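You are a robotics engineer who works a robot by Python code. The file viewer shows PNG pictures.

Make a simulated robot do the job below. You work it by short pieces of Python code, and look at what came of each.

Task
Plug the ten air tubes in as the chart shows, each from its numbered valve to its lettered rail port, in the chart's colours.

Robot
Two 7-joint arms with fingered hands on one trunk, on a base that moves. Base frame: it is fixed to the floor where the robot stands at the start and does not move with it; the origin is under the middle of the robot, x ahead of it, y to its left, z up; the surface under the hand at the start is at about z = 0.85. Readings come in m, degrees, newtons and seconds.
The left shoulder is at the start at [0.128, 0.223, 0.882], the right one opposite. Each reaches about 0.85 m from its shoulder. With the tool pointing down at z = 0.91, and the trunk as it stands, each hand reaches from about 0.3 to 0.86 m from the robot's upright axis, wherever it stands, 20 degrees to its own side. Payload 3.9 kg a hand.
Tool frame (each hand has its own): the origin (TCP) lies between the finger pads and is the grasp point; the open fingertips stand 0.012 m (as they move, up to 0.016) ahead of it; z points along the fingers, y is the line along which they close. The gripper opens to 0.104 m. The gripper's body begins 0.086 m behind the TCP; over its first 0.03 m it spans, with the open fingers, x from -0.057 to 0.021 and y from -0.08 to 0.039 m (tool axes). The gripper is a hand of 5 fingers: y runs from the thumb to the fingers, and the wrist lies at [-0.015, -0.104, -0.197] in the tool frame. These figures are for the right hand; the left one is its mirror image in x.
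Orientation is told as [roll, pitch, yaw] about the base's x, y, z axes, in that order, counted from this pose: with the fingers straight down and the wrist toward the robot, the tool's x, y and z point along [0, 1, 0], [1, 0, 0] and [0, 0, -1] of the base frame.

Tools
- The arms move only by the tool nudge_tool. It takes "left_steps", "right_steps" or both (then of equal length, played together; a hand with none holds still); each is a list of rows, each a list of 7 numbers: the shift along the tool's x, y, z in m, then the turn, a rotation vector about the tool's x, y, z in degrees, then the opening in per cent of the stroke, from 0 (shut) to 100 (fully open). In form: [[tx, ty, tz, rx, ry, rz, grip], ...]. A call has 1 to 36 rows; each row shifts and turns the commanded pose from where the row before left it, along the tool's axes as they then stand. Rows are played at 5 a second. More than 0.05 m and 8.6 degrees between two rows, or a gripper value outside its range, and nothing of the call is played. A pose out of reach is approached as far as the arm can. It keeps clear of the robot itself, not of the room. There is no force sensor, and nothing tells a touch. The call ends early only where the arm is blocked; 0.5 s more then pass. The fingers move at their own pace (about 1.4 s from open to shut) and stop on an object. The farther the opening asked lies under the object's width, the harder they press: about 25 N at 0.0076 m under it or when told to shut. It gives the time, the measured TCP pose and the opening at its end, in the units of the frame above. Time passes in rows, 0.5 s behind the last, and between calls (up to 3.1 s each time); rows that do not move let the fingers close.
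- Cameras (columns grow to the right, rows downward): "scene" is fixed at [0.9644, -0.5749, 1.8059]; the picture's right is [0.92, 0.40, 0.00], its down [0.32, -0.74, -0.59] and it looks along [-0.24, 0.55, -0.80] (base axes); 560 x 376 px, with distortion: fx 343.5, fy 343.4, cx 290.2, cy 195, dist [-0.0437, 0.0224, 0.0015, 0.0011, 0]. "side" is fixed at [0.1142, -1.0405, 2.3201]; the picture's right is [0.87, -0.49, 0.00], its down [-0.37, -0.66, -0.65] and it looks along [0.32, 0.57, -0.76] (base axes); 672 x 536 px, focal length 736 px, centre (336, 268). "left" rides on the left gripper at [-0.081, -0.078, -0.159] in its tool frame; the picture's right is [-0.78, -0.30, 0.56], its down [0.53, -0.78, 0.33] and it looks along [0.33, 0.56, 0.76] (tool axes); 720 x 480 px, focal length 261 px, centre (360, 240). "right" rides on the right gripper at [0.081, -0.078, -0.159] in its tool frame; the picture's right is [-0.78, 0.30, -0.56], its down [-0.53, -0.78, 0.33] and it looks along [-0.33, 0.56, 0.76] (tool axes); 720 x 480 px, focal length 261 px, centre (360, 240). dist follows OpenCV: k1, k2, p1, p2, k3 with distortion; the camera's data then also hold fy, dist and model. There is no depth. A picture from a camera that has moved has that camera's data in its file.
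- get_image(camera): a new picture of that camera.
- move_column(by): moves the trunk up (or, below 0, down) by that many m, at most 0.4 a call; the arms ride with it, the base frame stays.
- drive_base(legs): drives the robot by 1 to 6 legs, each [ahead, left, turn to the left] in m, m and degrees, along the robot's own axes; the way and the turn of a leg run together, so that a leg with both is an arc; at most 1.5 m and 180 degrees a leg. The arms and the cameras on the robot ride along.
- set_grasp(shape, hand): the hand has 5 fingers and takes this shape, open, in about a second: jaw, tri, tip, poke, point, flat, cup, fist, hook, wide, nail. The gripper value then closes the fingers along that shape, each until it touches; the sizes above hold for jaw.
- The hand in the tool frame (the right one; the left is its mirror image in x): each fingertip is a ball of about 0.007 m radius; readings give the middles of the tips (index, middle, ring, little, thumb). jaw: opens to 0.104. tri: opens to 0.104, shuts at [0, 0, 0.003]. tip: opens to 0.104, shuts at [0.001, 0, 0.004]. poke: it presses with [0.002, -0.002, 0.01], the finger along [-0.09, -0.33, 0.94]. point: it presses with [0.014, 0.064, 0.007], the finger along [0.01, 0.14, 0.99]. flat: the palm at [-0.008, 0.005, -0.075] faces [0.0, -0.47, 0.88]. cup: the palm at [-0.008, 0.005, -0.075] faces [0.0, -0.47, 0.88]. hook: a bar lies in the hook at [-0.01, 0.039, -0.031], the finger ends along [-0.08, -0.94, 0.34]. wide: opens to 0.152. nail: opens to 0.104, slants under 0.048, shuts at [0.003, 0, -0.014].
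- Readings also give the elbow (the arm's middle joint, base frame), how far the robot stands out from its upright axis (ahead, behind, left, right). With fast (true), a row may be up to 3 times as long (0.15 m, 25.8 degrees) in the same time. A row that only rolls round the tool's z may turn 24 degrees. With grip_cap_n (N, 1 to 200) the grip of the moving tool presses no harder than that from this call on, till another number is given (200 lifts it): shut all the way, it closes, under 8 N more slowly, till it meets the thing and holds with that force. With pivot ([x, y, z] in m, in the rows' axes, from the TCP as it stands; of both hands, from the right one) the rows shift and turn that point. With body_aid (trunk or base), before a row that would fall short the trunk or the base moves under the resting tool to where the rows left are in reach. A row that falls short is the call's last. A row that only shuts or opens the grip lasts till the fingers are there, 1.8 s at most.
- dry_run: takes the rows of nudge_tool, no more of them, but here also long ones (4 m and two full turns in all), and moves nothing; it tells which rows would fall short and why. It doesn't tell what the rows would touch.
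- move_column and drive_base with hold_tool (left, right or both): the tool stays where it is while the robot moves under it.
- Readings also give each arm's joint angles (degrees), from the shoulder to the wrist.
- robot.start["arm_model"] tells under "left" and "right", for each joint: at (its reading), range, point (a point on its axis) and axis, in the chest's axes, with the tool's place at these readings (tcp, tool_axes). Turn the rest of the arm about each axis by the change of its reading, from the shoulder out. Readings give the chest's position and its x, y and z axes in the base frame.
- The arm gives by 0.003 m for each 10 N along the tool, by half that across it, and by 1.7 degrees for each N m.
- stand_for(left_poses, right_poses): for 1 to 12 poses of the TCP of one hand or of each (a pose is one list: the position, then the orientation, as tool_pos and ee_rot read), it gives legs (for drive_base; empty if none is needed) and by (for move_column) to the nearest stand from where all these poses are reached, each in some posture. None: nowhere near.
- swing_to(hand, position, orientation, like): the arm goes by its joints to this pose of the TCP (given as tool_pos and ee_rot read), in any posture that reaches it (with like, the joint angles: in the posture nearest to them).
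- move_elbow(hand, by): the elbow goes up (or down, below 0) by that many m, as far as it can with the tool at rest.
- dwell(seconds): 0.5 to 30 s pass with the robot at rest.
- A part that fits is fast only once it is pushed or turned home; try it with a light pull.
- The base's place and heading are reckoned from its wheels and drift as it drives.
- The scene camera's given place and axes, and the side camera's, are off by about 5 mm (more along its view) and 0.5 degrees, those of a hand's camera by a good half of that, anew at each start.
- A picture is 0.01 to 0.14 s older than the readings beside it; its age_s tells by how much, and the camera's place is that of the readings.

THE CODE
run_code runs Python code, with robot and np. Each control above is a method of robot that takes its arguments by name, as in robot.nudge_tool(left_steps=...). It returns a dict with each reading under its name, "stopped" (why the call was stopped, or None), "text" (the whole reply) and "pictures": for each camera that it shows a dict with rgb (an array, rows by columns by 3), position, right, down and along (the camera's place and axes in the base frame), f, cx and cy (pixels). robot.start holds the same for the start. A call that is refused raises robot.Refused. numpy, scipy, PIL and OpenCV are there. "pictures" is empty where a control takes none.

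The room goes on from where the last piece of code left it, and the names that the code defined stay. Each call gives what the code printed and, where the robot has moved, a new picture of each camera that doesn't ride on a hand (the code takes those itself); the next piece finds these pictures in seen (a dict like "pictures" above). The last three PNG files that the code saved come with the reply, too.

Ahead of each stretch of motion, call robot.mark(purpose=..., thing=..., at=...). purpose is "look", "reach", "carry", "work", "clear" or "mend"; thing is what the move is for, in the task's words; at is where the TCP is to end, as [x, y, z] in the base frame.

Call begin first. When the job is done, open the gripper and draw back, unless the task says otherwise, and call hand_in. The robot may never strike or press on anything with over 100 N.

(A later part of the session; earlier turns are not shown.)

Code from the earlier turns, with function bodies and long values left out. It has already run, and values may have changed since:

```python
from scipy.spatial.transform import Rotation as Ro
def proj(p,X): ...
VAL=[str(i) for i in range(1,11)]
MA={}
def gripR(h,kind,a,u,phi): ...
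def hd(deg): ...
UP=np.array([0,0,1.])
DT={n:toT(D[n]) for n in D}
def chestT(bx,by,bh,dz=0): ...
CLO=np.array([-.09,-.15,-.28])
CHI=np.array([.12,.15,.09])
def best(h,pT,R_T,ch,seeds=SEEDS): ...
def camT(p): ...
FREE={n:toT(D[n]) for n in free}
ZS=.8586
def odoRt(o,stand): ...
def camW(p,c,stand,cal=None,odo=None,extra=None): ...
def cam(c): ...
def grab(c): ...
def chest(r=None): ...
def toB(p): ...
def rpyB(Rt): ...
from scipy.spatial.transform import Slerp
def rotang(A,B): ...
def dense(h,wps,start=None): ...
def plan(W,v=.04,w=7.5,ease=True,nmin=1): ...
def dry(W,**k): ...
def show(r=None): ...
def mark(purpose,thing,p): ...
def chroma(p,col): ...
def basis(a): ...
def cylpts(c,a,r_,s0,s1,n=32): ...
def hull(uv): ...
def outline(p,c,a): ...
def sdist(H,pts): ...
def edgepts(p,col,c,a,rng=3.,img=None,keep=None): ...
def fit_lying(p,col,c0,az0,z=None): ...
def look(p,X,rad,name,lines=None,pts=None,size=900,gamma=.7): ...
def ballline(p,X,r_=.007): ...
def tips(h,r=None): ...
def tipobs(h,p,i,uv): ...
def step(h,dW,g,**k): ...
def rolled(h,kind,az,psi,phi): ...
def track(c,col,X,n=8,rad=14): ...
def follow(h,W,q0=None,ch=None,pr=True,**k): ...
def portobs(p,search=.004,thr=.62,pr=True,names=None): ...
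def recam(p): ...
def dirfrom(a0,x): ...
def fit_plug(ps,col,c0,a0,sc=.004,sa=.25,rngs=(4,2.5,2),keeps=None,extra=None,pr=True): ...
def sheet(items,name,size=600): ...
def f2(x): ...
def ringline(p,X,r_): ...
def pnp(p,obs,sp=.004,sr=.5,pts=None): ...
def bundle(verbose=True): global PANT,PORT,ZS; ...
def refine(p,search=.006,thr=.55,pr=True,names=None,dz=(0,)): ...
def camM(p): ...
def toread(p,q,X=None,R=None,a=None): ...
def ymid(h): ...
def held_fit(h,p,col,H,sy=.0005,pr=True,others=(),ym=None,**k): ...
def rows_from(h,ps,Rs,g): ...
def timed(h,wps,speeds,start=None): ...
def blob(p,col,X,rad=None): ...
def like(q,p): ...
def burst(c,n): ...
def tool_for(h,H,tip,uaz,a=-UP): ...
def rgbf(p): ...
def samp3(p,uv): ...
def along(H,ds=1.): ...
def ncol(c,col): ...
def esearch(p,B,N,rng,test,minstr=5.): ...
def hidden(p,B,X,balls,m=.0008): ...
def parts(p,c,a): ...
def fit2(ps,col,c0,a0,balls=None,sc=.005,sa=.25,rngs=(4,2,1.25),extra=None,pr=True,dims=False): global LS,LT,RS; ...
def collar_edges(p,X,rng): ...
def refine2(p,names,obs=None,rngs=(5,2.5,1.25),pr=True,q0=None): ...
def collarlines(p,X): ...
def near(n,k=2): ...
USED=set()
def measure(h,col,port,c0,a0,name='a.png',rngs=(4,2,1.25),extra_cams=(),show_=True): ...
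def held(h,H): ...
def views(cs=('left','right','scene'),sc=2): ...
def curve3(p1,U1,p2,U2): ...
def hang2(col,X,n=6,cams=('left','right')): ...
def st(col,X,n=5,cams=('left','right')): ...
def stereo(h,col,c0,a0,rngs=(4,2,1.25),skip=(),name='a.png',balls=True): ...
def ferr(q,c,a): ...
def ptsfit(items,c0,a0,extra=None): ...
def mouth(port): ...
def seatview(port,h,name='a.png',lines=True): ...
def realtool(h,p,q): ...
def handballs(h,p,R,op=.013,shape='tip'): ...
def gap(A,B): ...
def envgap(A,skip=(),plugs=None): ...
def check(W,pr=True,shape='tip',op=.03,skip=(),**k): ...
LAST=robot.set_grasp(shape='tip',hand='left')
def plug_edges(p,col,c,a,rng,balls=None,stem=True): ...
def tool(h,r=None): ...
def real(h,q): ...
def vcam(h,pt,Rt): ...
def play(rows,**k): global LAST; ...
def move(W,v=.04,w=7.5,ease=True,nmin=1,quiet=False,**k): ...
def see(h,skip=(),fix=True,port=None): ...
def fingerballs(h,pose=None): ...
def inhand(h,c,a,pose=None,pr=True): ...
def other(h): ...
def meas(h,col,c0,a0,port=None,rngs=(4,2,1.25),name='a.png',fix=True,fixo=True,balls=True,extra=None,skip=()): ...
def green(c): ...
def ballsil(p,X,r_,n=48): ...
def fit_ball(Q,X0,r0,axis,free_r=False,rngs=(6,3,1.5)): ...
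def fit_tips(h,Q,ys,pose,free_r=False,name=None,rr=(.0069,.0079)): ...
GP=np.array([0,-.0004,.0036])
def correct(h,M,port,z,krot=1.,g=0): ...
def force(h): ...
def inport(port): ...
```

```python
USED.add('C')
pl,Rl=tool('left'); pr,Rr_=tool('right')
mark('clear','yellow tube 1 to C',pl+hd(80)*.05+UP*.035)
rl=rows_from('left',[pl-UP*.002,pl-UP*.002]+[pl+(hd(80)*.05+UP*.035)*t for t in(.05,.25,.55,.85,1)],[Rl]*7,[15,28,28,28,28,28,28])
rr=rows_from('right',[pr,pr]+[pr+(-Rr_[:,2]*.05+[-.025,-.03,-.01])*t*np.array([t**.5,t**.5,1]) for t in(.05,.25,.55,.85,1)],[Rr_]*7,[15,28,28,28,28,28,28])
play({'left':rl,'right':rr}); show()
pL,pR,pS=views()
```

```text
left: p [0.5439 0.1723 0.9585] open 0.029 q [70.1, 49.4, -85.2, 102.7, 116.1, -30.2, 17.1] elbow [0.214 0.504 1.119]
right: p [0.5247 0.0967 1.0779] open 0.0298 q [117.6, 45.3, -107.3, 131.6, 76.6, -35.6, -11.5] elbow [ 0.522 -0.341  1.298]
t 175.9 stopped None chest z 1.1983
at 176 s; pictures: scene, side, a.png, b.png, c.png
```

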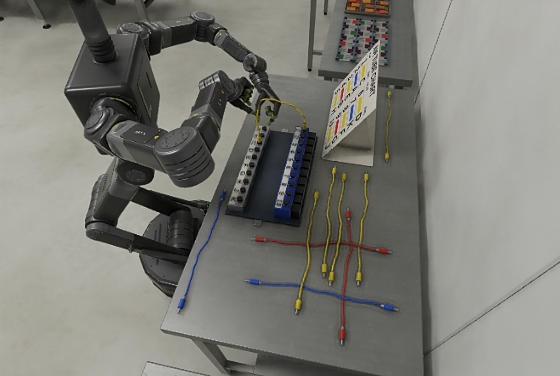

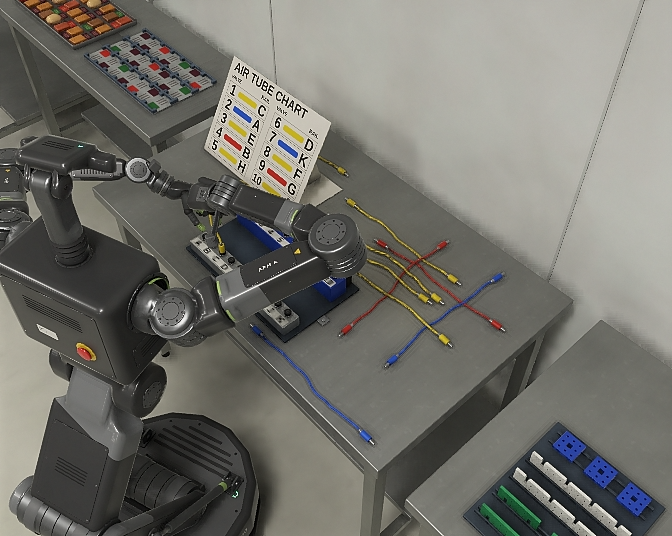

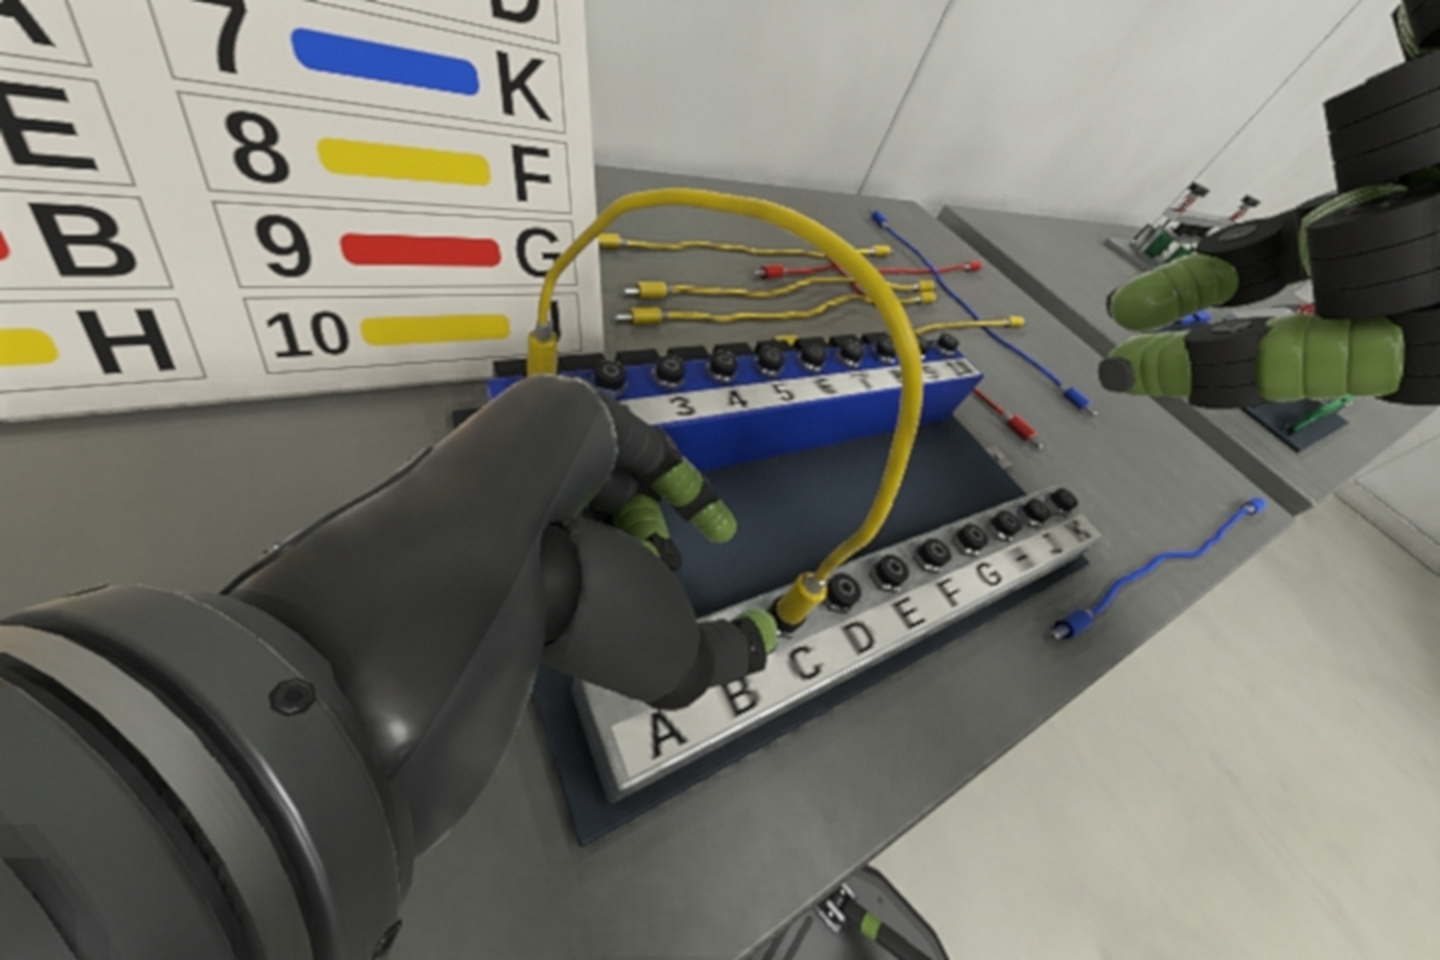

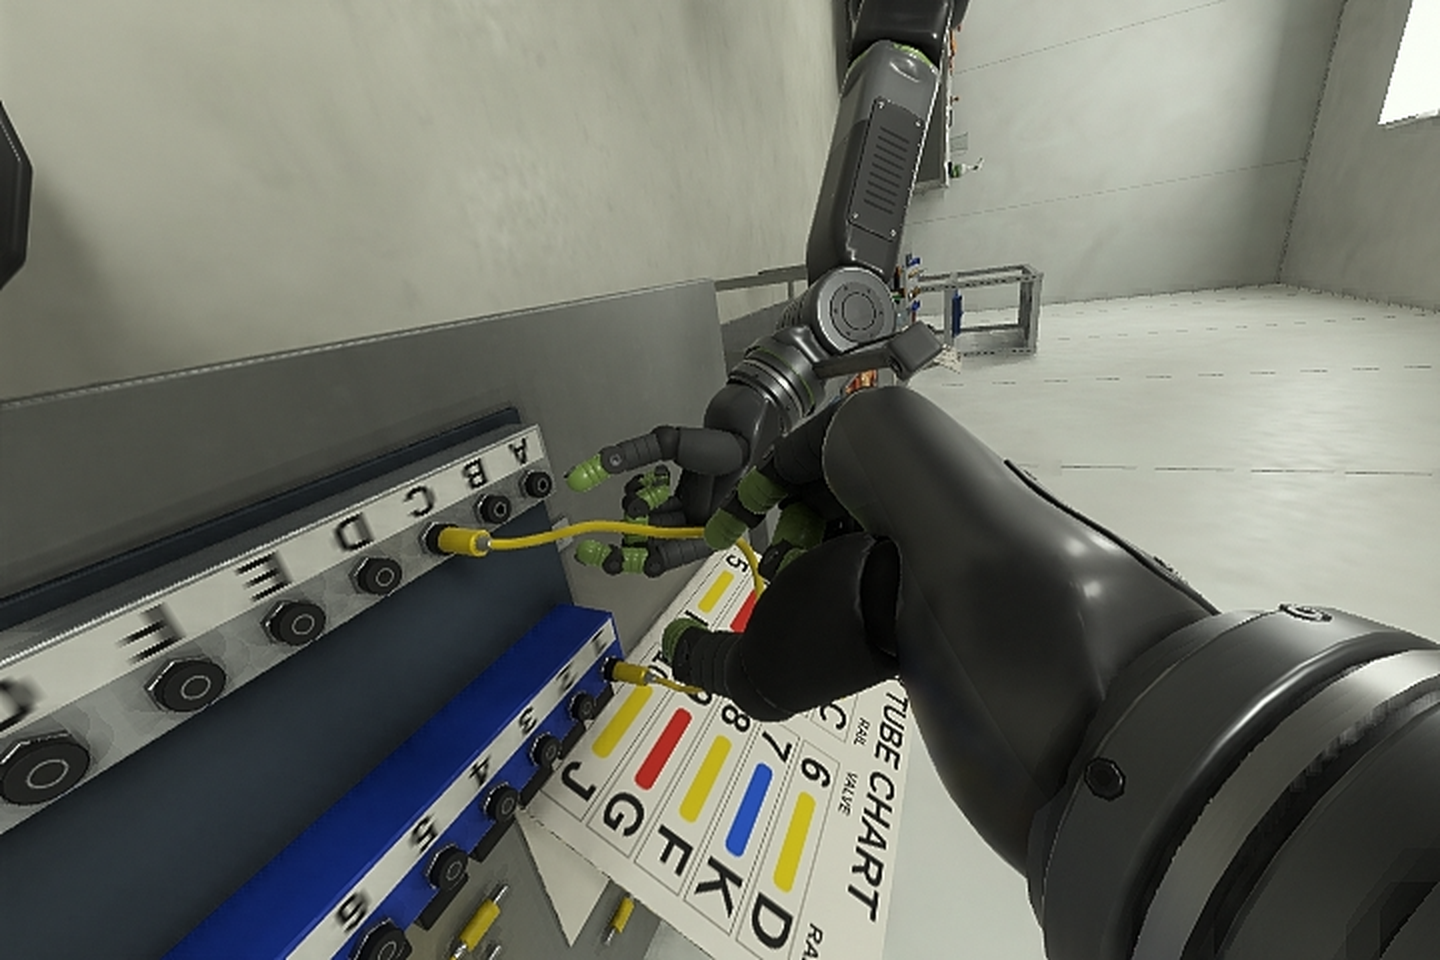

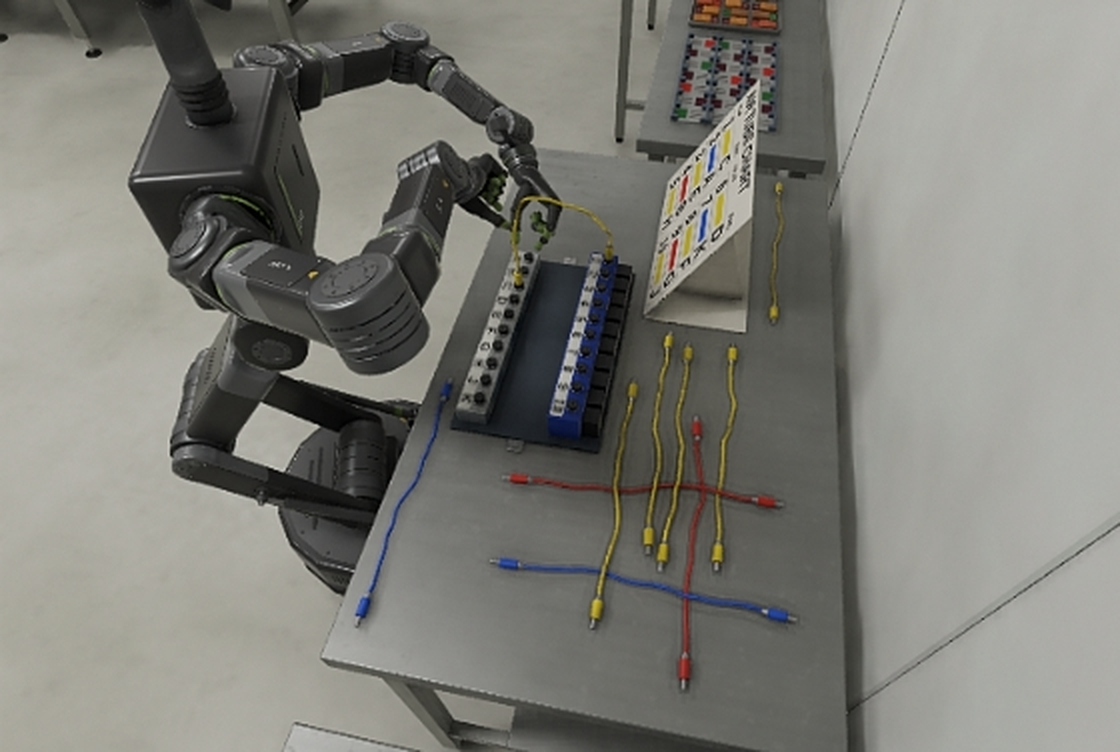

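```python
ch=chest(); print(ch[0].round(3),CLO,CHI,[ (ch[0]+ch[1]@MA[h]['pt'][1]).round(3) for h in MA])
def B_(h,p,R,ch_=None):
    b=best(h,np.array(p,float),R,ch_ or ch); return None if b is None else (round(float(b[0]),2),b[1].astype(int).tolist(),float(b[2]))
def pickR(h,kind,az,phi=57,psi=0): return gripR(h,kind,hd(az),np.cos(np.radians(psi))*UP+np.sin(np.radians(psi))*np.cross(hd(az),UP),phi)
print(FREE if 'FREE' in globals() else None)
print('pick B2b',B_('right',[.463,-.5,.863],pickR('right','pen',-90)))
for P_ in([.60,-.30,1.22],[.62,-.33,1.27],[.55,-.3,1.22]):
    for az in(-120,-90,-60,-30):
        print(P_,az,[B_('right',P_,pickR('right','pen',az,57,psi)) for psi in(0,15)])
for P_ in([.60,-.25,.88],[.60,-.29,.88],[.56,-.25,.88],[.65,-.27,.88]):
    print(P_,[(u,B_('left',P_,gripR('left','rev',-UP,hd(u),55))) for u in(140,160,180)])
```

```text
[ 0.13  -0.009  1.198] [-0.09 -0.15 -0.28] [0.12 0.15 0.09] [array([0.09 , 0.213, 1.197]), array([ 0.24 , -0.207,  1.197])]
{'scr': array([ 0.6065, -0.1966,  0.8568]), 'Y1a': array([ 0.7773, -0.054 ,  0.8599]), 'Y1b': array([ 0.7825, -0.4394,  0.8602]), 'Y2a': array([0.8252, 0.0678, 0.86  ]), 'Y2b': array([ 0.8386, -0.3183,  0.8609]), 'Y3a': array([0.862 , 0.0466, 0.859 ]), 'Y3b': array([ 0.8627, -0.3386,  0.8606]), 'Y4a': array([0.9411, 0.0608, 0.8591]), 'Y4b': array([ 0.9417, -0.3241,  0.8599]), 'R1a': array([ 0.6284, -0.2577,  0.8591]), 'R1b': array([ 1.0121, -0.2245,  0.8595]), 'R2a': array([ 0.8925, -0.112 ,  0.8598]), 'R2b': array([ 0.911 , -0.4957,  0.8597]), 'B1a': array([ 0.6475, -0.3964,  0.859 ]), 'B1b': array([ 1.0327, -0.3986,  0.8594]), 'B2a': array([ 0.4636, -0.114 ,  0.8604]), 'B2b': array([ 0.4627, -0.4984,  0.8598]), 'Y5a': array([0.4732, 0.4332, 0.8597]), 'Y5b': array([0.4692, 0.0474, 0.8602]), 'Y6a':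 array([1.0171, 0.5675, 0.8598]), 'Y6b': array([1.013 , 0.18  , 0.8596])}
pick B2b (0.47, [-38, 9, 57, 135, 20, -67, -23], 0.074)
[0.6, -0.3, 1.22] -120 [(0.21, [73, -9, 20, 114, -90, -111, -53], 0.109), (0.43, [64, -7, 12, 124, -83, -106, -46], 0.1)]
[0.6, -0.3, 1.22] -90 [(0.27, [79, -15, 29, 126, -77, -110, -83], 0.105), (0.18, [72, -11, 23, 137, -63, -111, -76], 0.105)]
[0.6, -0.3, 1.22] -60 [(0.55, [129, 87, -81, 130, 77, -104, 12], 0.163), (0.28, [24, 76, 32, 138, 65, -106, 10], 0.152)]
[0.6, -0.3, 1.22] -30 [(0.97, [55, 118, -23, 125, 109, -61, -28], 0.2), (0.81, [64, 127, -40, 128, 119, -40, -36], 0.208)]
[0.62, -0.33, 1.27] -120 [(0.23, [82, -3, 22, 104, -88, -110, -54], 0.125), (0.28, [73, 1, 13, 115, -78, -109, -48], 0.126)]
[0.62, -0.33, 1.27] -90 [(0.27, [88, -9, 31, 115, -76, -110, -83], 0.116), (0.2, [82, -6, 27, 127, -62, -111, -78], 0.12)]
[0.62, -0.33, 1.27] -60 [(0.42, [133, 84, -79, 118, 77, -107, 2], 0.206), (0.85, [96, 95, -43, 127, 75, -92, 8], 0.192)]
[0.62, -0.33, 1.27] -30 [(1.0, [51, 111, -12, 112, 110, -72, -34], 0.245), (1.0, [63, 121, -32, 116, 122, -51, -40], 0.238)]
[0.55, -0.3, 1.22] -120 [(0.2, [73, -11, 18, 123, -96, -111, -62], 0.106), (0.33, [65, -9, 9, 133, -89, -108, -56], 0.099)]
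[0.55, -0.3, 1.22] -90 [(0.17, [82, -17, 26, 134, -84, -112, -93], 0.103), None]
[0.55, -0.3, 1.22] -60 [(0.25, [132, 89, -77, 137, 84, -110, 16], 0.123), None]
[0.55, -0.3, 1.22] -30 [(0.63, [65, 125, -28, 131, 115, -61, -29], 0.175), (0.5, [11, 65, 63, 134, 94, -104, -18], 0.186)]
[0.6, -0.25, 0.88] [(140, None), (160, (0.17, [57, -20, -91, 68, 43, -26, -53], 0.057)), (180, None)]
[0.6, -0.29, 0.88] [(140, None), (160, None), (180, None)]
[0.56, -0.25, 0.88] [(140, (0.33, [64, -16, -96, 69, 96, -24, -103], 0.074)), (160, (0.31, [56, -17, -93, 78, 31, -30, -39], 0.057)), (180, None)]
[0.65, -0.27, 0.88] [(140, None), (160, None), (180, None)]
at 176 s; pictures: none, as the robot has not moved
```

```python
print(chestT(.15,0,20,0)[0], chest()[0])
def insR(h,kind,port,u,phi=55): R=gripR(h,kind,-UP,hd(u),phi); return PORT[port]+UP*.0145-R@GP,R
def sc(h,p,R,ch_):
    b=best(h,np.array(p,float),R,ch_); return '  - ' if b is None else f'{b[0]:4.1f}'
import time; t0=time.time()
dz0=chest()[0][2]-chestT(.15,0,20,0)[0][2]
for st_ in[(.15,0,20,0),(.15,0,20,.07),(.10,0,20,0),(.15,-.12,20,0),(.15,-.12,20,.07),(.15,-.15,35,0),(.18,.05,5,.05)]:
    ch_=chestT(*st_[:3],dz0+st_[3])
    print(st_,'R rev 190:',[(n,sc('right',*insR('right','rev',n,190),ch_)) for n in 'ABDEFGHJK'])
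    print('     R pen 195:',[(n,sc('right',*insR('right','pen',n,195),ch_)) for n in 'ABDFHK'],'valves',[(n,sc('right',*insR('right','pen',n,-80),ch_)) for n in('2','6','10')])
    print('     picks',[(n,sc('right',FREE[n]+UP*.003,pickR('right','pen' if n[-1]=='b' else 'rev',-90 if n[-1]=='b' else 90),ch_)) for n in('B2a','B2b','Y1a','Y1b','Y2a','Y2b','Y4a','Y4b','R2a','R2b')],[(n,k,sc('right',FREE[n]+UP*.003,pickR('right',k,180),ch_)) for n in('R1a','B1a') for k in('pen','rev')])
print(time.time()-t0)
```

```text
[ 0.1335 -0.0087  1.1914] [ 0.13   -0.0092  1.1983]
(0.15, 0, 20, 0) R rev 190: [('A', ' 1.0'), ('B', ' 0.9'), ('D', ' 0.4'), ('E', ' 0.2'), ('F', '  - '), ('G', '  - '), ('H', '  - '), ('J', '  - '), ('K', '  - ')]
     R pen 195: [('A', '  - '), ('B', '  - '), ('D', '-0.6'), ('F', '-0.5'), ('H', '-0.3'), ('K', '  - ')] valves [('2', ' 1.0'), ('6', ' 1.0'), ('10', ' 1.0')]
     picks [('B2a', '  - '), ('B2b', ' 0.4'), ('Y1a', ' 1.0'), ('Y1b', ' 1.0'), ('Y2a', ' 1.0'), ('Y2b', ' 1.0'), ('Y4a', '  - '), ('Y4b', ' 1.0'), ('R2a', ' 1.0'), ('R2b', ' 1.0')] [('R1a', 'pen', ' 0.3'), ('R1a', 'rev', ' 1.0'), ('B1a', 'pen', ' 0.5'), ('B1a', 'rev', ' 0.3')]
(0.15, 0, 20, 0.07) R rev 190: [('A', ' 1.0'), ('B', ' 1.0'), ('D', ' 0.8'), ('E', ' 0.6'), ('F', ' 0.5'), ('G', ' 0.4'), ('H', ' 0.4'), ('J', ' 0.4'), ('K', ' 0.5')]
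     R pen 195: [('A', '  - '), ('B', '-0.8'), ('D', '-0.3'), ('F', '-0.3'), ('H', '-0.0'), ('K', ' 0.2')] valves [('2', ' 1.0'), ('6', ' 1.0'), ('10', ' 1.0')]
     picks [('B2a', ' 0.4'), ('B2b', ' 0.9'), ('Y1a', ' 1.0'), ('Y1b', ' 1.0'), ('Y2a', ' 1.0'), ('Y2b', ' 1.0'), ('Y4a', '  - '), ('Y4b', '  - '), ('R2a', ' 1.0'), ('R2b', '  - ')] [('R1a', 'pen', ' 0.4'), ('R1a', 'rev', ' 1.0'), ('B1a', 'pen', ' 0.9'), ('B1a', 'rev', '  - ')]
(0.1, 0, 20, 0) R rev 190: [('A', ' 1.0'), ('B', ' 1.0'), ('D', ' 0.7'), ('E', ' 0.5'), ('F', ' 0.4'), ('G', ' 0.3'), ('H', ' 0.2'), ('J', ' 0.3'), ('K', ' 0.3')]
     R pen 195: [('A', '  - '), ('B', '-0.6'), ('D', '-0.3'), ('F', '-0.1'), ('H', ' 0.2'), ('K', ' 0.2')] valves [('2', ' 1.0'), ('6', ' 1.0'), ('10', ' 1.0')]
     picks [('B2a', '  - '), ('B2b', ' 0.7'), ('Y1a', ' 1.0'), ('Y1b', ' 1.0'), ('Y2a', ' 1.0'), ('Y2b', ' 1.0'), ('Y4a', '  - '), ('Y4b', '  - '), ('R2a', ' 1.0'), ('R2b', '  - ')] [('R1a', 'pen', ' 0.2'), ('R1a', 'rev', ' 1.0'), ('B1a', 'pen', ' 0.7'), ('B1a', 'rev', '  - ')]
(0.15, -0.12, 20, 0) R rev 190: [('A', ' 1.0'), ('B', ' 1.0'), ('D', ' 1.0'), ('E', ' 0.9'), ('F', ' 0.6'), ('G', ' 0.4'), ('H', ' 0.2'), ('J', '  - '), ('K', '  - ')]
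     R pen 195: [('A', '  - '), ('B', '  - '), ('D', '  - '), ('F', '-0.8'), ('H', '-0.7'), ('K', '-0.5')] valves [('2', ' 1.0'), ('6', ' 1.0'), ('10', ' 1.0')]
     picks [('B2a', '  - '), ('B2b', '  - '), ('Y1a', ' 1.0'), ('Y1b', ' 1.0'), ('Y2a', ' 1.0'), ('Y2b', ' 1.0'), ('Y4a', '  - '), ('Y4b', ' 1.0'), ('R2a', ' 1.0'), ('R2b', ' 1.0')] [('R1a', 'pen', ' 0.2'), ('R1a', 'rev', ' 1.0'), ('B1a', 'pen', ' 0.2'), ('B1a', 'rev', ' 1.0')]
(0.15, -0.12, 20, 0.07) R rev 190: [('A', ' 1.0'), ('B', ' 1.0'), ('D', ' 1.0'), ('E', ' 1.0'), ('F', ' 1.0'), ('G', ' 0.9'), ('H', ' 0.7'), ('J', ' 0.5'), ('K', ' 0.4')]
     R pen 195: [('A', '  - '), ('B', '  - '), ('D', '  - '), ('F', '-0.6'), ('H', '-0.3'), ('K', '-0.4')] valves [('2', ' 1.0'), ('6', ' 1.0'), ('10', ' 1.0')]
     picks [('B2a', ' 0.4'), ('B2b', ' 0.3'), ('Y1a', ' 1.0'), ('Y1b', ' 1.0'), ('Y2a', ' 1.0'), ('Y2b', ' 1.0'), ('Y4a', '  - '), ('Y4b', '  - '), ('R2a', ' 1.0'), ('R2b', ' 1.0')] [('R1a', 'pen', ' 0.3'), ('R1a', 'rev', ' 1.0'), ('B1a', 'pen', ' 0.5'), ('B1a', 'rev', ' 1.0')]
(0.15, -0.15, 35, 0) R rev 190: [('A', ' 1.0'), ('B', ' 1.0'), ('D', ' 1.0'), ('E', ' 0.7'), ('F', ' 0.4'), ('G', '  - '), ('H', '  - '), ('J', '  - '), ('K', '  - ')]
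     R pen 195: [('A', '  - '), ('B', '  - '), ('D', '  - '), ('F', '-0.8'), ('H', '-0.7'), ('K', '-0.8')] valves [('2', ' 1.0'), ('6', ' 1.0'), ('10', ' 1.0')]
     picks [('B2a', '  - '), ('B2b', '  - '), ('Y1a', ' 1.0'), ('Y1b', ' 1.0'), ('Y2a', ' 1.0'), ('Y2b', ' 1.0'), ('Y4a', ' 0.7'), ('Y4b', ' 1.0'), ('R2a', ' 1.0'), ('R2b', ' 1.0')] [('R1a', 'pen', ' 0.4'), ('R1a', 'rev', ' 1.0'), ('B1a', 'pen', ' 0.4'), ('B1a', 'rev', ' 1.0')]
(0.18, 0.05, 5, 0.05) R rev 190: [('A', ' 1.0'), ('B', ' 1.0'), ('D', ' 0.7'), ('E', ' 0.5'), ('F', ' 0.4'), ('G', ' 0.4'), ('H', ' 0.4'), ('J', ' 0.5'), ('K', ' 0.6')]
     R pen 195: [('A', '-0.8'), ('B', '-0.8'), ('D', '-0.4'), ('F', '-0.4'), ('H', '-0.1'), ('K', ' 0.2')] valves [('2', ' 1.0'), ('6', ' 1.0'), ('10', ' 1.0')]
     picks [('B2a', ' 0.4'), ('B2b', ' 1.0'), ('Y1a', ' 1.0'), ('Y1b', ' 1.0'), ('Y2a', ' 1.0'), ('Y2b', ' 1.0'), ('Y4a', '  - '), ('Y4b', '  - '), ('R2a', ' 1.0'), ('R2b', '  - ')] [('R1a', 'pen', ' 0.4'), ('R1a', 'rev', ' 1.0'), ('B1a', 'pen', ' 0.9'), ('B1a', 'rev', '  - ')]
3.140068531036377
at 176 s; pictures: none, as the robot has not moved
```

```python
CH_={'1':'C','2':'A','3':'E','4':'B','5':'H','6':'D','7':'K','8':'F','9':'G','10':'J'}
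OFFH=np.array([.5765,.1119,.9976])-np.array([.6245,.153,1.1225]); print('hang offset',OFFH)
for st_ in[(.15,0,20,0),(.15,0,20,.07),(.15,-.10,20,.07)]:
    ch_=chestT(*st_[:3],dz0+st_[3]); print(st_)
    used={'1','C'}
    for v in VAL[1:]:
        n=CH_[v]; used.add(v)
        out=[]
        for uR in(208,):
            Rr0=gripR('right','rev',-UP,hd(uR),35)
            plug=np.array([.515,PORT[n][1],.985]); ring=plug-Ro.from_euler('z',uR-208,degrees=True).apply(OFFH)
            Rg_=gripR('left','rev',-UP,hd(177),52); pi,_=insR('left','rev',n,177,52)
            out.append(f"ring {sc('right',ring,Rr0,ch_)} hose {np.linalg.norm(ring-PORT[v]-UP*.031):.3f} Lgrip {sc('left',plug,Rg_,ch_)} Lins {sc('left',pi,Rg_,ch_)} gap {gap(handballs('left',plug,Rg_,.03),handballs('right',ring,Rr0,0)):.3f} env {envgap(handballs('left',pi,Rg_,.019),plugs=used):.4f}")
        print(v,n,out); used.add(n)
```

```text
hang offset [-0.048  -0.0411 -0.1249]
(0.15, 0, 20, 0)
2 A ['ring  1.0 hose 0.216 Lgrip  0.8 Lins  1.0 gap 0.070 env 0.0083']
3 E ['ring  1.0 hose 0.204 Lgrip  0.7 Lins  1.0 gap 0.070 env 0.0083']
4 B ['ring  1.0 hose 0.233 Lgrip  0.7 Lins  1.0 gap 0.070 env 0.0019']
5 H ['ring  0.6 hose 0.214 Lgrip  1.0 Lins  1.0 gap 0.070 env 0.0083']
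6 D ['ring  1.0 hose 0.233 Lgrip  0.6 Lins  1.0 gap 0.070 env 0.0019']
7 K ['ring  0.6 hose 0.214 Lgrip  0.7 Lins  0.9 gap 0.070 env 0.0083']
8 F ['ring  0.8 hose 0.233 Lgrip  0.8 Lins  1.0 gap 0.070 env 0.0055']
9 G ['ring  0.7 hose 0.233 Lgrip  0.9 Lins  1.0 gap 0.070 env 0.0019']
10 J ['ring  0.6 hose 0.216 Lgrip  0.9 Lins  1.0 gap 0.070 env 0.0019']
(0.15, 0, 20, 0.07)
2 A ['ring  1.0 hose 0.216 Lgrip  1.0 Lins  1.0 gap 0.070 env 0.0083']
3 E ['ring  0.8 hose 0.204 Lgrip  0.9 Lins  1.0 gap 0.070 env 0.0083']
4 B ['ring  1.0 hose 0.233 Lgrip  0.9 Lins  1.0 gap 0.070 env 0.0019']
5 H ['ring  0.5 hose 0.214 Lgrip  1.0 Lins  1.0 gap 0.070 env 0.0083']
6 D ['ring  1.0 hose 0.233 Lgrip  0.9 Lins  1.0 gap 0.070 env 0.0019']
7 K ['ring  0.5 hose 0.214 Lgrip  0.7 Lins  1.0 gap 0.070 env 0.0083']
8 F ['ring  0.7 hose 0.233 Lgrip  1.0 Lins  1.0 gap 0.070 env 0.0055']
9 G ['ring  0.6 hose 0.233 Lgrip  1.0 Lins  1.0 gap 0.070 env 0.0019']
10 J ['ring  0.4 hose 0.216 Lgrip  0.9 Lins  1.0 gap 0.070 env 0.0019']
(0.15, -0.1, 20, 0.07)
2 A ['ring  1.0 hose 0.216 Lgrip  1.0 Lins  1.0 gap 0.070 env 0.0083']
3 E ['ring  1.0 hose 0.204 Lgrip  0.9 Lins  1.0 gap 0.070 env 0.0083']
4 B ['ring  1.0 hose 0.233 Lgrip  1.0 Lins  1.0 gap 0.070 env 0.0019']
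5 H ['ring  0.8 hose 0.214 Lgrip  1.0 Lins  1.0 gap 0.070 env 0.0083']
6 D ['ring  1.0 hose 0.233 Lgrip  1.0 Lins  1.0 gap 0.070 env 0.0019']
7 K ['ring  0.5 hose 0.214 Lgrip  1.0 Lins  1.0 gap 0.070 env 0.0083']
8 F ['ring  1.0 hose 0.233 Lgrip  0.9 Lins  1.0 gap 0.070 env 0.0055']
9 G ['ring  1.0 hose 0.233 Lgrip  0.9 Lins  1.0 gap 0.070 env 0.0019']
10 J ['ring  0.6 hose 0.216 Lgrip  1.0 Lins  1.0 gap 0.070 env 0.0019']
at 176 s; pictures: none, as the robot has not moved
```

```python
def sight(cp,X,B):
    d=X-cp; D=np.linalg.norm(d); d/=D; V=B[:,:3]-cp; t=np.clip(V@d,.03,D-.003); return (np.linalg.norm(V-np.outer(t,d),axis=1)-B[:,3]).min()
def own(B,cp): return B[np.linalg.norm(B[:,:3]-cp,axis=1)>B[:,3]+.03]
ch=chest()
for v in('2','3','6','10'):
    pi,Ri=insR('right','pen',v,-80); BR=handballs('right',pi+UP*.018,Ri)
    for Y,z,u in[(PORT[v][1]+.06,1.04,177),(PORT[v][1]+.06,1.08,177),(PORT[v][1]+.12,1.06,165)]:
        Rw=gripR('left','rev',-UP,hd(u),52); pw=np.array([.46,max(Y,0),z]); cw=vcam('left',pw,Rw); BL=handballs('left',pw,Rw,.03)
        d=PORT[v]-cw['position']
        print(v,pw.round(2),u,sc('left',pw,Rw,ch),'uv',proj(cw,PORT[v])[0].round(),'dist',np.linalg.norm(d).round(2),'el',np.degrees(np.arcsin(-d[2]/np.linalg.norm(d))).round(),'own',sight(cw['position'],PORT[v]+UP*.02,own(BL,cw['position'])).round(3),'R',[sight(cw['position'],PORT[v]+UP*k,BR).round(3).item() for k in(0,.008,.018)])
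pS,pD=grab('scene'),grab('side')
print(DT if 'DT' in globals() else '')
Rp=pickR('right','pen',-90); pre=np.array([.463,-.5,.93])
pr,Rr_=tool('right')
Sl=Slerp([0,1],Ro.from_matrix([Rr_,Rp])); print(rotang(Rr_,Rp))
WR=[([.56,-.08,1.09],Sl(.25).as_matrix(),28),([.57,-.3,1.05],Sl(.6).as_matrix(),28),([.49,-.47,.97],Sl(.95).as_matrix(),26),(pre,Rp,25)]
follow('right',WR,v=.045,w=8)
dry({'right':WR},v=.045,w=8)
```

```text
2 [0.46 0.22 1.04] 177  0.3 uv [415. 308.] dist 0.45 el 20.0 own 0.01 R [0.02, 0.013, 0.005]
2 [0.46 0.22 1.08] 177  0.2 uv [437. 301.] dist 0.47 el 24.0 own 0.026 R [0.018, 0.012, 0.004]
2 [0.46 0.28 1.06] 165  1.0 uv [421. 305.] dist 0.48 el 21.0 own 0.015 R [0.021, 0.014, 0.006]
3 [0.46 0.18 1.04] 177   -  uv [415. 308.] dist 0.45 el 20.0 own 0.01 R [0.02, 0.013, 0.005]
3 [0.46 0.18 1.08] 177   -  uv [437. 301.] dist 0.47 el 24.0 own 0.026 R [0.018, 0.012, 0.004]
3 [0.46 0.24 1.06] 165  0.7 uv [421. 305.] dist 0.48 el 21.0 own 0.015 R [0.021, 0.014, 0.006]
6 [0.46 0.07 1.04] 177   -  uv [415. 308.] dist 0.45 el 20.0 own 0.01 R [0.02, 0.013, 0.005]
6 [0.46 0.07 1.08] 177   -  uv [437. 301.] dist 0.47 el 24.0 own 0.026 R [0.018, 0.012, 0.004]
6 [0.46 0.13 1.06] 165  0.3 uv [421. 305.] dist 0.48 el 21.0 own 0.015 R [0.021, 0.014, 0.006]
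10 [0.46 0.   1.04] 177  0.2 uv [395. 266.] dist 0.49 el 18.0 own 0.013 R [0.022, 0.015, 0.007]
10 [0.46 0.   1.08] 177  0.2 uv [415. 261.] dist 0.5 el 22.0 own 0.028 R [0.02, 0.013, 0.006]
10 [0.46 0.   1.06] 165  0.3 uv [414. 294.] dist 0.49 el 20.0 own 0.015 R [0.021, 0.015, 0.007]
{'1': array([0.6931, 0.1968, 0.9228]), 'A': array([0.5376, 0.1965, 0.9007]), '2': array([0.6931, 0.1587, 0.9228]), 'B': array([0.5376, 0.1584, 0.9007]), '3': array([0.6931, 0.1205, 0.9228]), 'C': array([0.5376, 0.1202, 0.9007]), '4': array([0.6931, 0.0824, 0.9228]), 'D': array([0.5376, 0.0821, 0.9007]), '5': array([0.6931, 0.0443, 0.9228]), 'E': array([0.5376, 0.044 , 0.9007]), '6': array([0.6931, 0.0061, 0.9228]), 'F': array([0.5376, 0.0058, 0.9007]), '7': array([ 0.6931, -0.032 ,  0.9228]), 'G': array([ 0.5376, -0.0323,  0.9007]), '8': array([ 0.6931, -0.0701,  0.9228]), 'H': array([ 0.5376, -0.0704,  0.9007]), '9': array([ 0.6931, -0.1083,  0.9228]), 'J': array([ 0.5376, -0.1086,  0.9007]), '10': array([ 0.6931, -0.1464,  0.9228]), 'K': array([ 0.5376, -0.1467,  0.9007]), 'scr': array([ 0.6074, -0.1972,  0.8556]), 'Y1a': array([ 0.7785, -0.0541,  0.8589]), 'Y1b': array([ 0.7841, -0.4401,  0.8586]), 'Y2a': array([0.8264, 0.0685, 0.8589]), 'Y2b': array([ 0.8399, -0.3188,  0.8604]), 'Y3a': array([0.8633, 0.0471, 0.8583]), 'Y3b': array([ 0.8643, -0.3392,  0.8596]), 'Y4a': array([0.943 , 0.0613, 0.8579]), 'Y4b': array([ 0.9436, -0.3247,  0.8589]), 'R1a': array([ 0.6294, -0.2585,  0.8576]), 'R1b': array([ 1.0147, -0.2249,  0.8581]), 'R2a': array([ 0.8939, -0.1122,  0.859 ]), 'R2b': array([ 0.9127, -0.497 ,  0.8585]), 'B1a': array([ 0.6487, -0.3975,  0.8575]), 'B1b': array([ 1.0355, -0.3995,  0.8579]), 'B2a': array([ 0.4641, -0.1146,  0.8595]), 'B2b': array([ 0.4633, -0.4999,  0.8586]), 'Y5a':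 array([0.4738, 0.437 , 0.8583]), 'Y5b': array([0.4694, 0.0471, 0.8594]), 'Y6a': array([1.0185, 0.5689, 0.8586]), 'Y6b': array([1.0149, 0.1809, 0.8586])}
117.7147470816288
[0.528 0.073 1.082] [ 119.   50. -108.  134.   75.  -38.   -9.] 0.0 [ 0.51 -0.36  1.3 ]
[0.54  0.029 1.086] [ 121.   58. -109.  138.   74.  -42.   -6.] 0.0 [ 0.49 -0.4   1.29]
[ 0.55  -0.014  1.089] [ 124.   66. -110.  141.   74.  -46.   -5.] 0.0 [ 0.46 -0.44  1.27]
[ 0.558 -0.058  1.09 ] [ 127.   74. -111.  143.   75.  -50.   -6.] 0.004 [ 0.43 -0.47  1.25]
[ 0.562 -0.101  1.089] [ 132.   81. -114.  143.   78.  -55.   -8.] 0.0133 [ 0.4  -0.49  1.23]
[ 0.564 -0.145  1.085] [ 139.   90. -119.  143.   79.  -61.  -10.] 0.0202 [ 0.37 -0.51  1.21]
[ 0.567 -0.189  1.078] [ 148.   99. -126.  143.   77.  -69.  -12.] 0.0237 [ 0.34 -0.52  1.16]
[ 0.569 -0.232  1.068] [ 157.  111. -131.  143.   73.  -79.  -15.] 0.024 [ 0.32 -0.51  1.1 ]
[ 0.57  -0.272  1.058] [ 163.  121. -131.  143.   67.  -89.  -19.] 0.0216 [ 0.3  -0.49  1.04]
[ 0.57  -0.31   1.047] [ 165.  129. -129.  143.   60.  -95.  -21.] 0.0175 [ 0.29 -0.47  1.01]
[ 0.562 -0.346  1.036] [ 165.  136. -126.  143.   54.  -99.  -24.] 0.0156 [ 0.27 -0.45  0.98]
[ 0.548 -0.381  1.022] [ 165.  142. -122.  143.   48. -102.  -27.] 0.0154 [ 0.25 -0.43  0.96]
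[ 0.529 -0.414  1.007] [ 158.  146. -117.  143.   44.  -98.  -25.] 0.015 [ 0.22 -0.43  0.95]
[ 0.508 -0.444  0.989] [ 139.  146. -113.  143.   43.  -86.  -14.] 0.0124 [ 0.15 -0.45  1.  ]
[ 0.489 -0.472  0.968] [ 121.  146. -112.  143.   37.  -74.    1.] 0.006 [ 0.1  -0.47  1.06]
[ 0.472 -0.491  0.944] [ 106.  146. -114.  142.   29.  -63.   16.] 0.0001 [ 0.07 -0.48  1.12]
[ 0.463 -0.5    0.93 ] [ 103.  146. -116.  141.   25.  -60.   20.] 0.0 [ 0.07 -0.48  1.14]
17 rows; right hand would fall short: row 5, 6, 7 (row 5: joint 4 at its end (1 is at the shoulder); short by 0.039 m and 7.0 degrees; another posture of the arm reaches the last pose; with body_aid the robot looks for a place from which the rows are in reach)
right fingertips at the last pose, as now bent (base frame): [[0.589, -0.381, 0.925], [0.559, -0.367, 0.973], [0.558, -0.378, 0.989], [0.559, -0.383, 1.001], [0.545, -0.392, 0.927]]
at 176 s; pictures: scene, side
```

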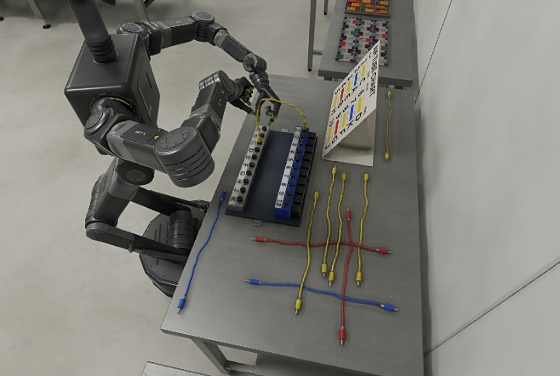

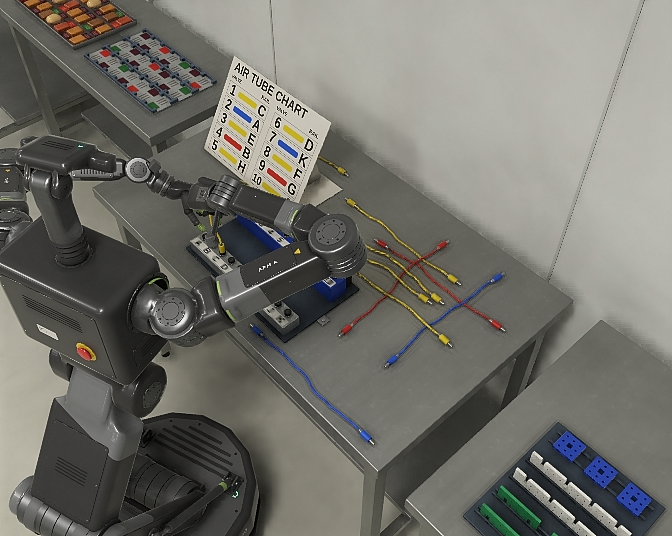

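```python
mark('reach','blue tube',pre)
LAST=robot.move_column(by=.07); EST={'left':None,'right':None}; show()
ch=chest(); print(ch[0])
pr,Rr_=tool('right'); Sl=Slerp([0,1],Ro.from_matrix([Rr_,Rp]))
WR=[([.63,-.05,1.10],Sl(.3).as_matrix(),28),([.65,-.28,1.02],Sl(.7).as_matrix(),28),([.53,-.48,.955],Sl(.97).as_matrix(),26),(pre-UP*.01,Rp,25)]
follow('right',WR,v=.045,w=8)
dry({'right':WR},v=.045,w=8)
Rw=gripR('left','rev',-UP,hd(168),52); pw=np.array([.49,.27,1.04]); pl,Rl=tool('left'); print(rotang(Rl,Rw))
SL=Slerp([0,1],Ro.from_matrix([Rl,Rw]))
WL=[([.535,.24,1.04],SL(.3).as_matrix(),28),([.51,.27,1.04],SL(.65).as_matrix(),28),([.495,.275,1.04],SL(.92).as_matrix(),28),(pw,Rw,28)]
follow('left',WL,v=.045,w=8); dry({'left':WL,'right':WR},v=.045,w=8); check({'left':WL,'right':WR},v=.045,w=8);
```

```text
left: p [0.5446 0.1723 1.0269] open 0.029 q [45.2, 41.9, -52.0, 100.9, 96.1, -49.1, 24.0] elbow [0.192 0.469 1.095]
right: p [0.5239 0.0965 1.1472] open 0.0298 q [87.4, 45.6, -76.1, 130.4, 74.2, -55.8, -20.0] elbow [ 0.539 -0.337  1.263]
t 177.4 stopped None chest z 1.2681
[ 0.123  -0.0126  1.2681]
[0.541 0.081 1.142] [ 87.  48. -76. 130.  72. -56. -19.] 0.0 [ 0.53 -0.35  1.26]
[0.57  0.051 1.133] [ 85.  53. -77. 130.  69. -56. -16.] 0.0 [ 0.52 -0.38  1.25]
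[0.596 0.021 1.123] [ 83.  58. -77. 130.  65. -56. -12.] 0.0 [ 0.5  -0.4   1.25]
[ 0.616 -0.011  1.113] [ 82.  62. -77. 131.  61. -56.  -8.] 0.0 [ 0.49 -0.42  1.25]
[ 0.629 -0.043  1.102] [ 80.  66. -78. 132.  56. -57.  -2.] 0.0 [ 0.47 -0.44  1.25]
[ 0.634 -0.077  1.091] [ 78.  71. -78. 134.  51. -59.   4.] 0.0 [ 0.45 -0.45  1.24]
[ 0.639 -0.113  1.078] [ 75.  75. -78. 135.  46. -59.  10.] 0.0 [ 0.43 -0.47  1.25]
[ 0.643 -0.149  1.066] [ 73.  79. -79. 136.  41. -60.  15.] 0.0 [ 0.41 -0.48  1.25]
[ 0.646 -0.187  1.052] [ 71.  83. -80. 136.  37. -60.  21.] 0.0 [ 0.39 -0.5   1.25]
[ 0.649 -0.224  1.039] [ 69.  87. -82. 135.  33. -61.  26.] 0.0 [ 0.38 -0.51  1.26]
[ 0.65  -0.261  1.027] [ 67.  90. -83. 134.  30. -61.  32.] 0.0 [ 0.36 -0.51  1.26]
[ 0.649 -0.297  1.015] [ 65.  93. -84. 132.  27. -61.  37.] 0.0 [ 0.35 -0.52  1.27]
[ 0.639 -0.337  1.004] [ 64.  97. -86. 131.  25. -59.  41.] 0.0 [ 0.33 -0.53  1.28]
[ 0.62  -0.377  0.994] [ 62. 102. -89. 131.  22. -57.  46.] 0.0 [ 0.3  -0.53  1.29]
[ 0.596 -0.416  0.984] [ 61. 107. -93. 131.  18. -55.  52.] 0.0 [ 0.27 -0.53  1.31]
[ 0.568 -0.45   0.972] [ 60. 112. -97. 131.  14. -54.  58.] 0.0 [ 0.25 -0.53  1.32]
[ 0.539 -0.474  0.96 ] [  60.  114. -102.  132.   10.  -54.   64.] 0.0 [ 0.24 -0.53  1.32]
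[ 0.509 -0.489  0.944] [  60.  116. -109.  132.    3.  -55.   71.] 0.0 [ 0.23 -0.53  1.33]
[ 0.479 -0.497  0.928] [  60.  118. -116.  133.   -4.  -55.   77.] 0.0 [ 0.22 -0.53  1.33]
[ 0.463 -0.5    0.92 ] [  61.  118. -120.  133.   -8.  -55.   80.] 0.0 [ 0.21 -0.53  1.33]
20 rows; every row is in reach
right fingertips at the last pose, as now bent (base frame): [[0.585, -0.381, 0.914], [0.555, -0.367, 0.962], [0.555, -0.378, 0.978], [0.555, -0.383, 0.99], [0.541, -0.391, 0.916]]
131.11667086582545
[0.544 0.182 1.029] [ 46.  42. -51.  99.  98. -50.  18.] 0.0 [0.19 0.47 1.1 ]
[0.543 0.198 1.033] [ 46.  43. -50.  99.  99. -52.  10.] 0.0 [0.19 0.47 1.1 ]
[0.541 0.213 1.036] [ 46.  44. -48.  99. 101. -54.   1.] 0.0 [0.18 0.48 1.11]
[0.539 0.226 1.038] [ 46.  45. -47.  99. 102. -55.  -7.] 0.0 [0.18 0.48 1.11]
[0.536 0.236 1.04 ] [ 46.  46. -46.  99. 102. -56. -15.] 0.0 [0.18 0.48 1.11]
[0.533 0.244 1.04 ] [ 45.  47. -45. 100. 103. -57. -23.] 0.0 [0.17 0.48 1.11]
[0.53  0.251 1.04 ] [ 44.  48. -44. 101. 103. -57. -31.] 0.0 [0.17 0.49 1.11]
[0.525 0.257 1.04 ] [ 43.  49. -42. 103. 103. -57. -38.] 0.0 [0.16 0.49 1.11]
[0.52  0.262 1.04 ] [ 42.  50. -41. 104. 103. -57. -45.] 0.0 [0.15 0.49 1.11]
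[0.516 0.266 1.04 ] [ 41.  51. -40. 106. 103. -57. -53.] 0.0 [0.14 0.49 1.12]
[0.511 0.269 1.04 ] [ 39.  52. -39. 108. 103. -57. -60.] 0.0 [0.14 0.5  1.12]
[0.508 0.271 1.04 ] [ 38.  53. -38. 110. 103. -56. -67.] 0.0 [0.13 0.5  1.12]
[0.504 0.273 1.04 ] [ 36.  54. -37. 111. 103. -56. -75.] 0.0 [0.12 0.5  1.12]
[0.501 0.274 1.04 ] [ 35.  55. -36. 113. 103. -55. -82.] 0.0 [0.11 0.5  1.12]
[0.498 0.275 1.04 ] [ 33.  56. -35. 114. 103. -55. -90.] 0.0 [0.1  0.5  1.12]
[0.494 0.275 1.04 ] [ 31.  57. -34. 116. 103. -54. -98.] 0.0 [0.1  0.5  1.12]
[0.492 0.272 1.04 ] [  29.   58.  -33.  118.  102.  -53. -104.] 0.0 [0.09 0.5  1.12]
[0.49 0.27 1.04] [  29.   58.  -33.  118.  102.  -53. -107.] 0.0001 [0.09 0.5  1.11]
20 rows; every row is in reach
left fingertips at the last pose, as now bent (base frame): [[0.424, 0.35, 1.038], [0.388, 0.375, 1.077], [0.392, 0.378, 1.095], [0.394, 0.38, 1.108], [0.424, 0.395, 1.039]]
right fingertips at the last pose, as now bent (base frame): [[0.585, -0.381, 0.915], [0.556, -0.368, 0.963], [0.555, -0.378, 0.979], [0.555, -0.383, 0.99], [0.541, -0.392, 0.916]]
20 rows; hands 0.121 env {'left': 0.101, 'right': 0.056} at rows [ 0  0 19]
at 177 s; pictures: scene, side
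```

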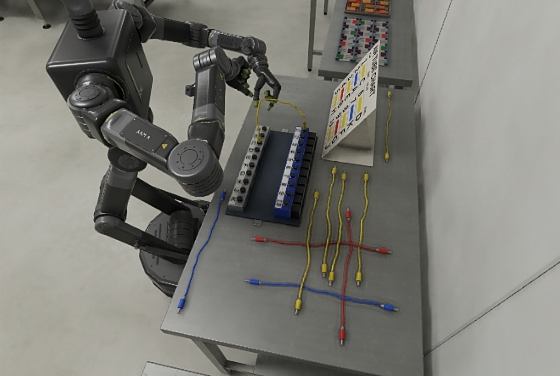

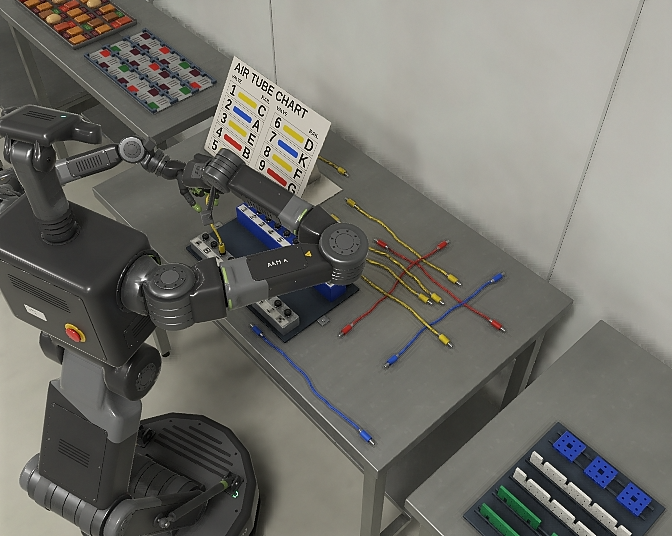

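```python
move({'left':WL,'right':WR},v=.045,w=8); EST={'left':None,'right':None}; show()
def hcam(h):
    p=grab(h); p.update(vcam(h,*tool(h))); return p
def lying(ps,col,c0,az0,z=None,balls=None,rngs=(6,3,2,1.25),sz=.0003,name='a.png'):
    z=ZS if z is None else z
    c,a,Es=fit2(ps,col,np.r_[c0[:2],z],hd(az0),balls,sc=.01,sa=.4,rngs=rngs,extra=lambda c,a:np.array([(c[2]-z)/sz,a[2]/.01]))
    if name: sheet([(q,c,.045*q['f']/((c-q['position'])@q['along']),outline(q,c,a),E) for q,E in zip(ps,Es)],name,800)
    az=np.degrees(np.arctan2(a[1],a[0])); print('lying at',c.round(4),'az',az.round(1)); return c,az
ZS=.860
pR=hcam('right'); c,az=lying([pR],'B',np.array([.4633,-.4999]),-90,balls=fingerballs('right',tool('right')))
views(('left','right'));  c,az=lying([pR],'B',c,az,balls=fingerballs('right',tool('right')),name='c.png',rngs=(2,1.25))
```

```text
left 20 rows; read off [-0.4 -0.1  1.1] 0.77
right 20 rows; read off [-0.6  0.3 -0.5] 0.75
left: p [0.4896 0.2699 1.0411] open 0.029 q [27.7, 57.9, -32.1, 118.8, 101.3, -52.7, -106.9] elbow [0.089 0.501 1.116]
right: p [ 0.4624 -0.4997  0.9195] open 0.0275 q [60.9, 118.5, -119.9, 132.9, -8.2, -54.9, 79.6] elbow [ 0.211 -0.532  1.326]
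t 182.6 stopped None chest z 1.2694
fit [ 0.4628 -0.4975  0.8598] [-0.009 -1.    -0.006] [[75, 23, 14]] [[-0.19, -0.09, 0.03]]
lying at [ 0.4628 -0.4975  0.8598] az -90.5
fit [ 0.4628 -0.4975  0.8598] [-0.01  -1.    -0.006] [[74, 24, 14]] [[-0.19, -0.08, 0.05]]
lying at [ 0.4628 -0.4975  0.8598] az -90.6
at 183 s; pictures: scene, side, a.png, b.png, c.png
```

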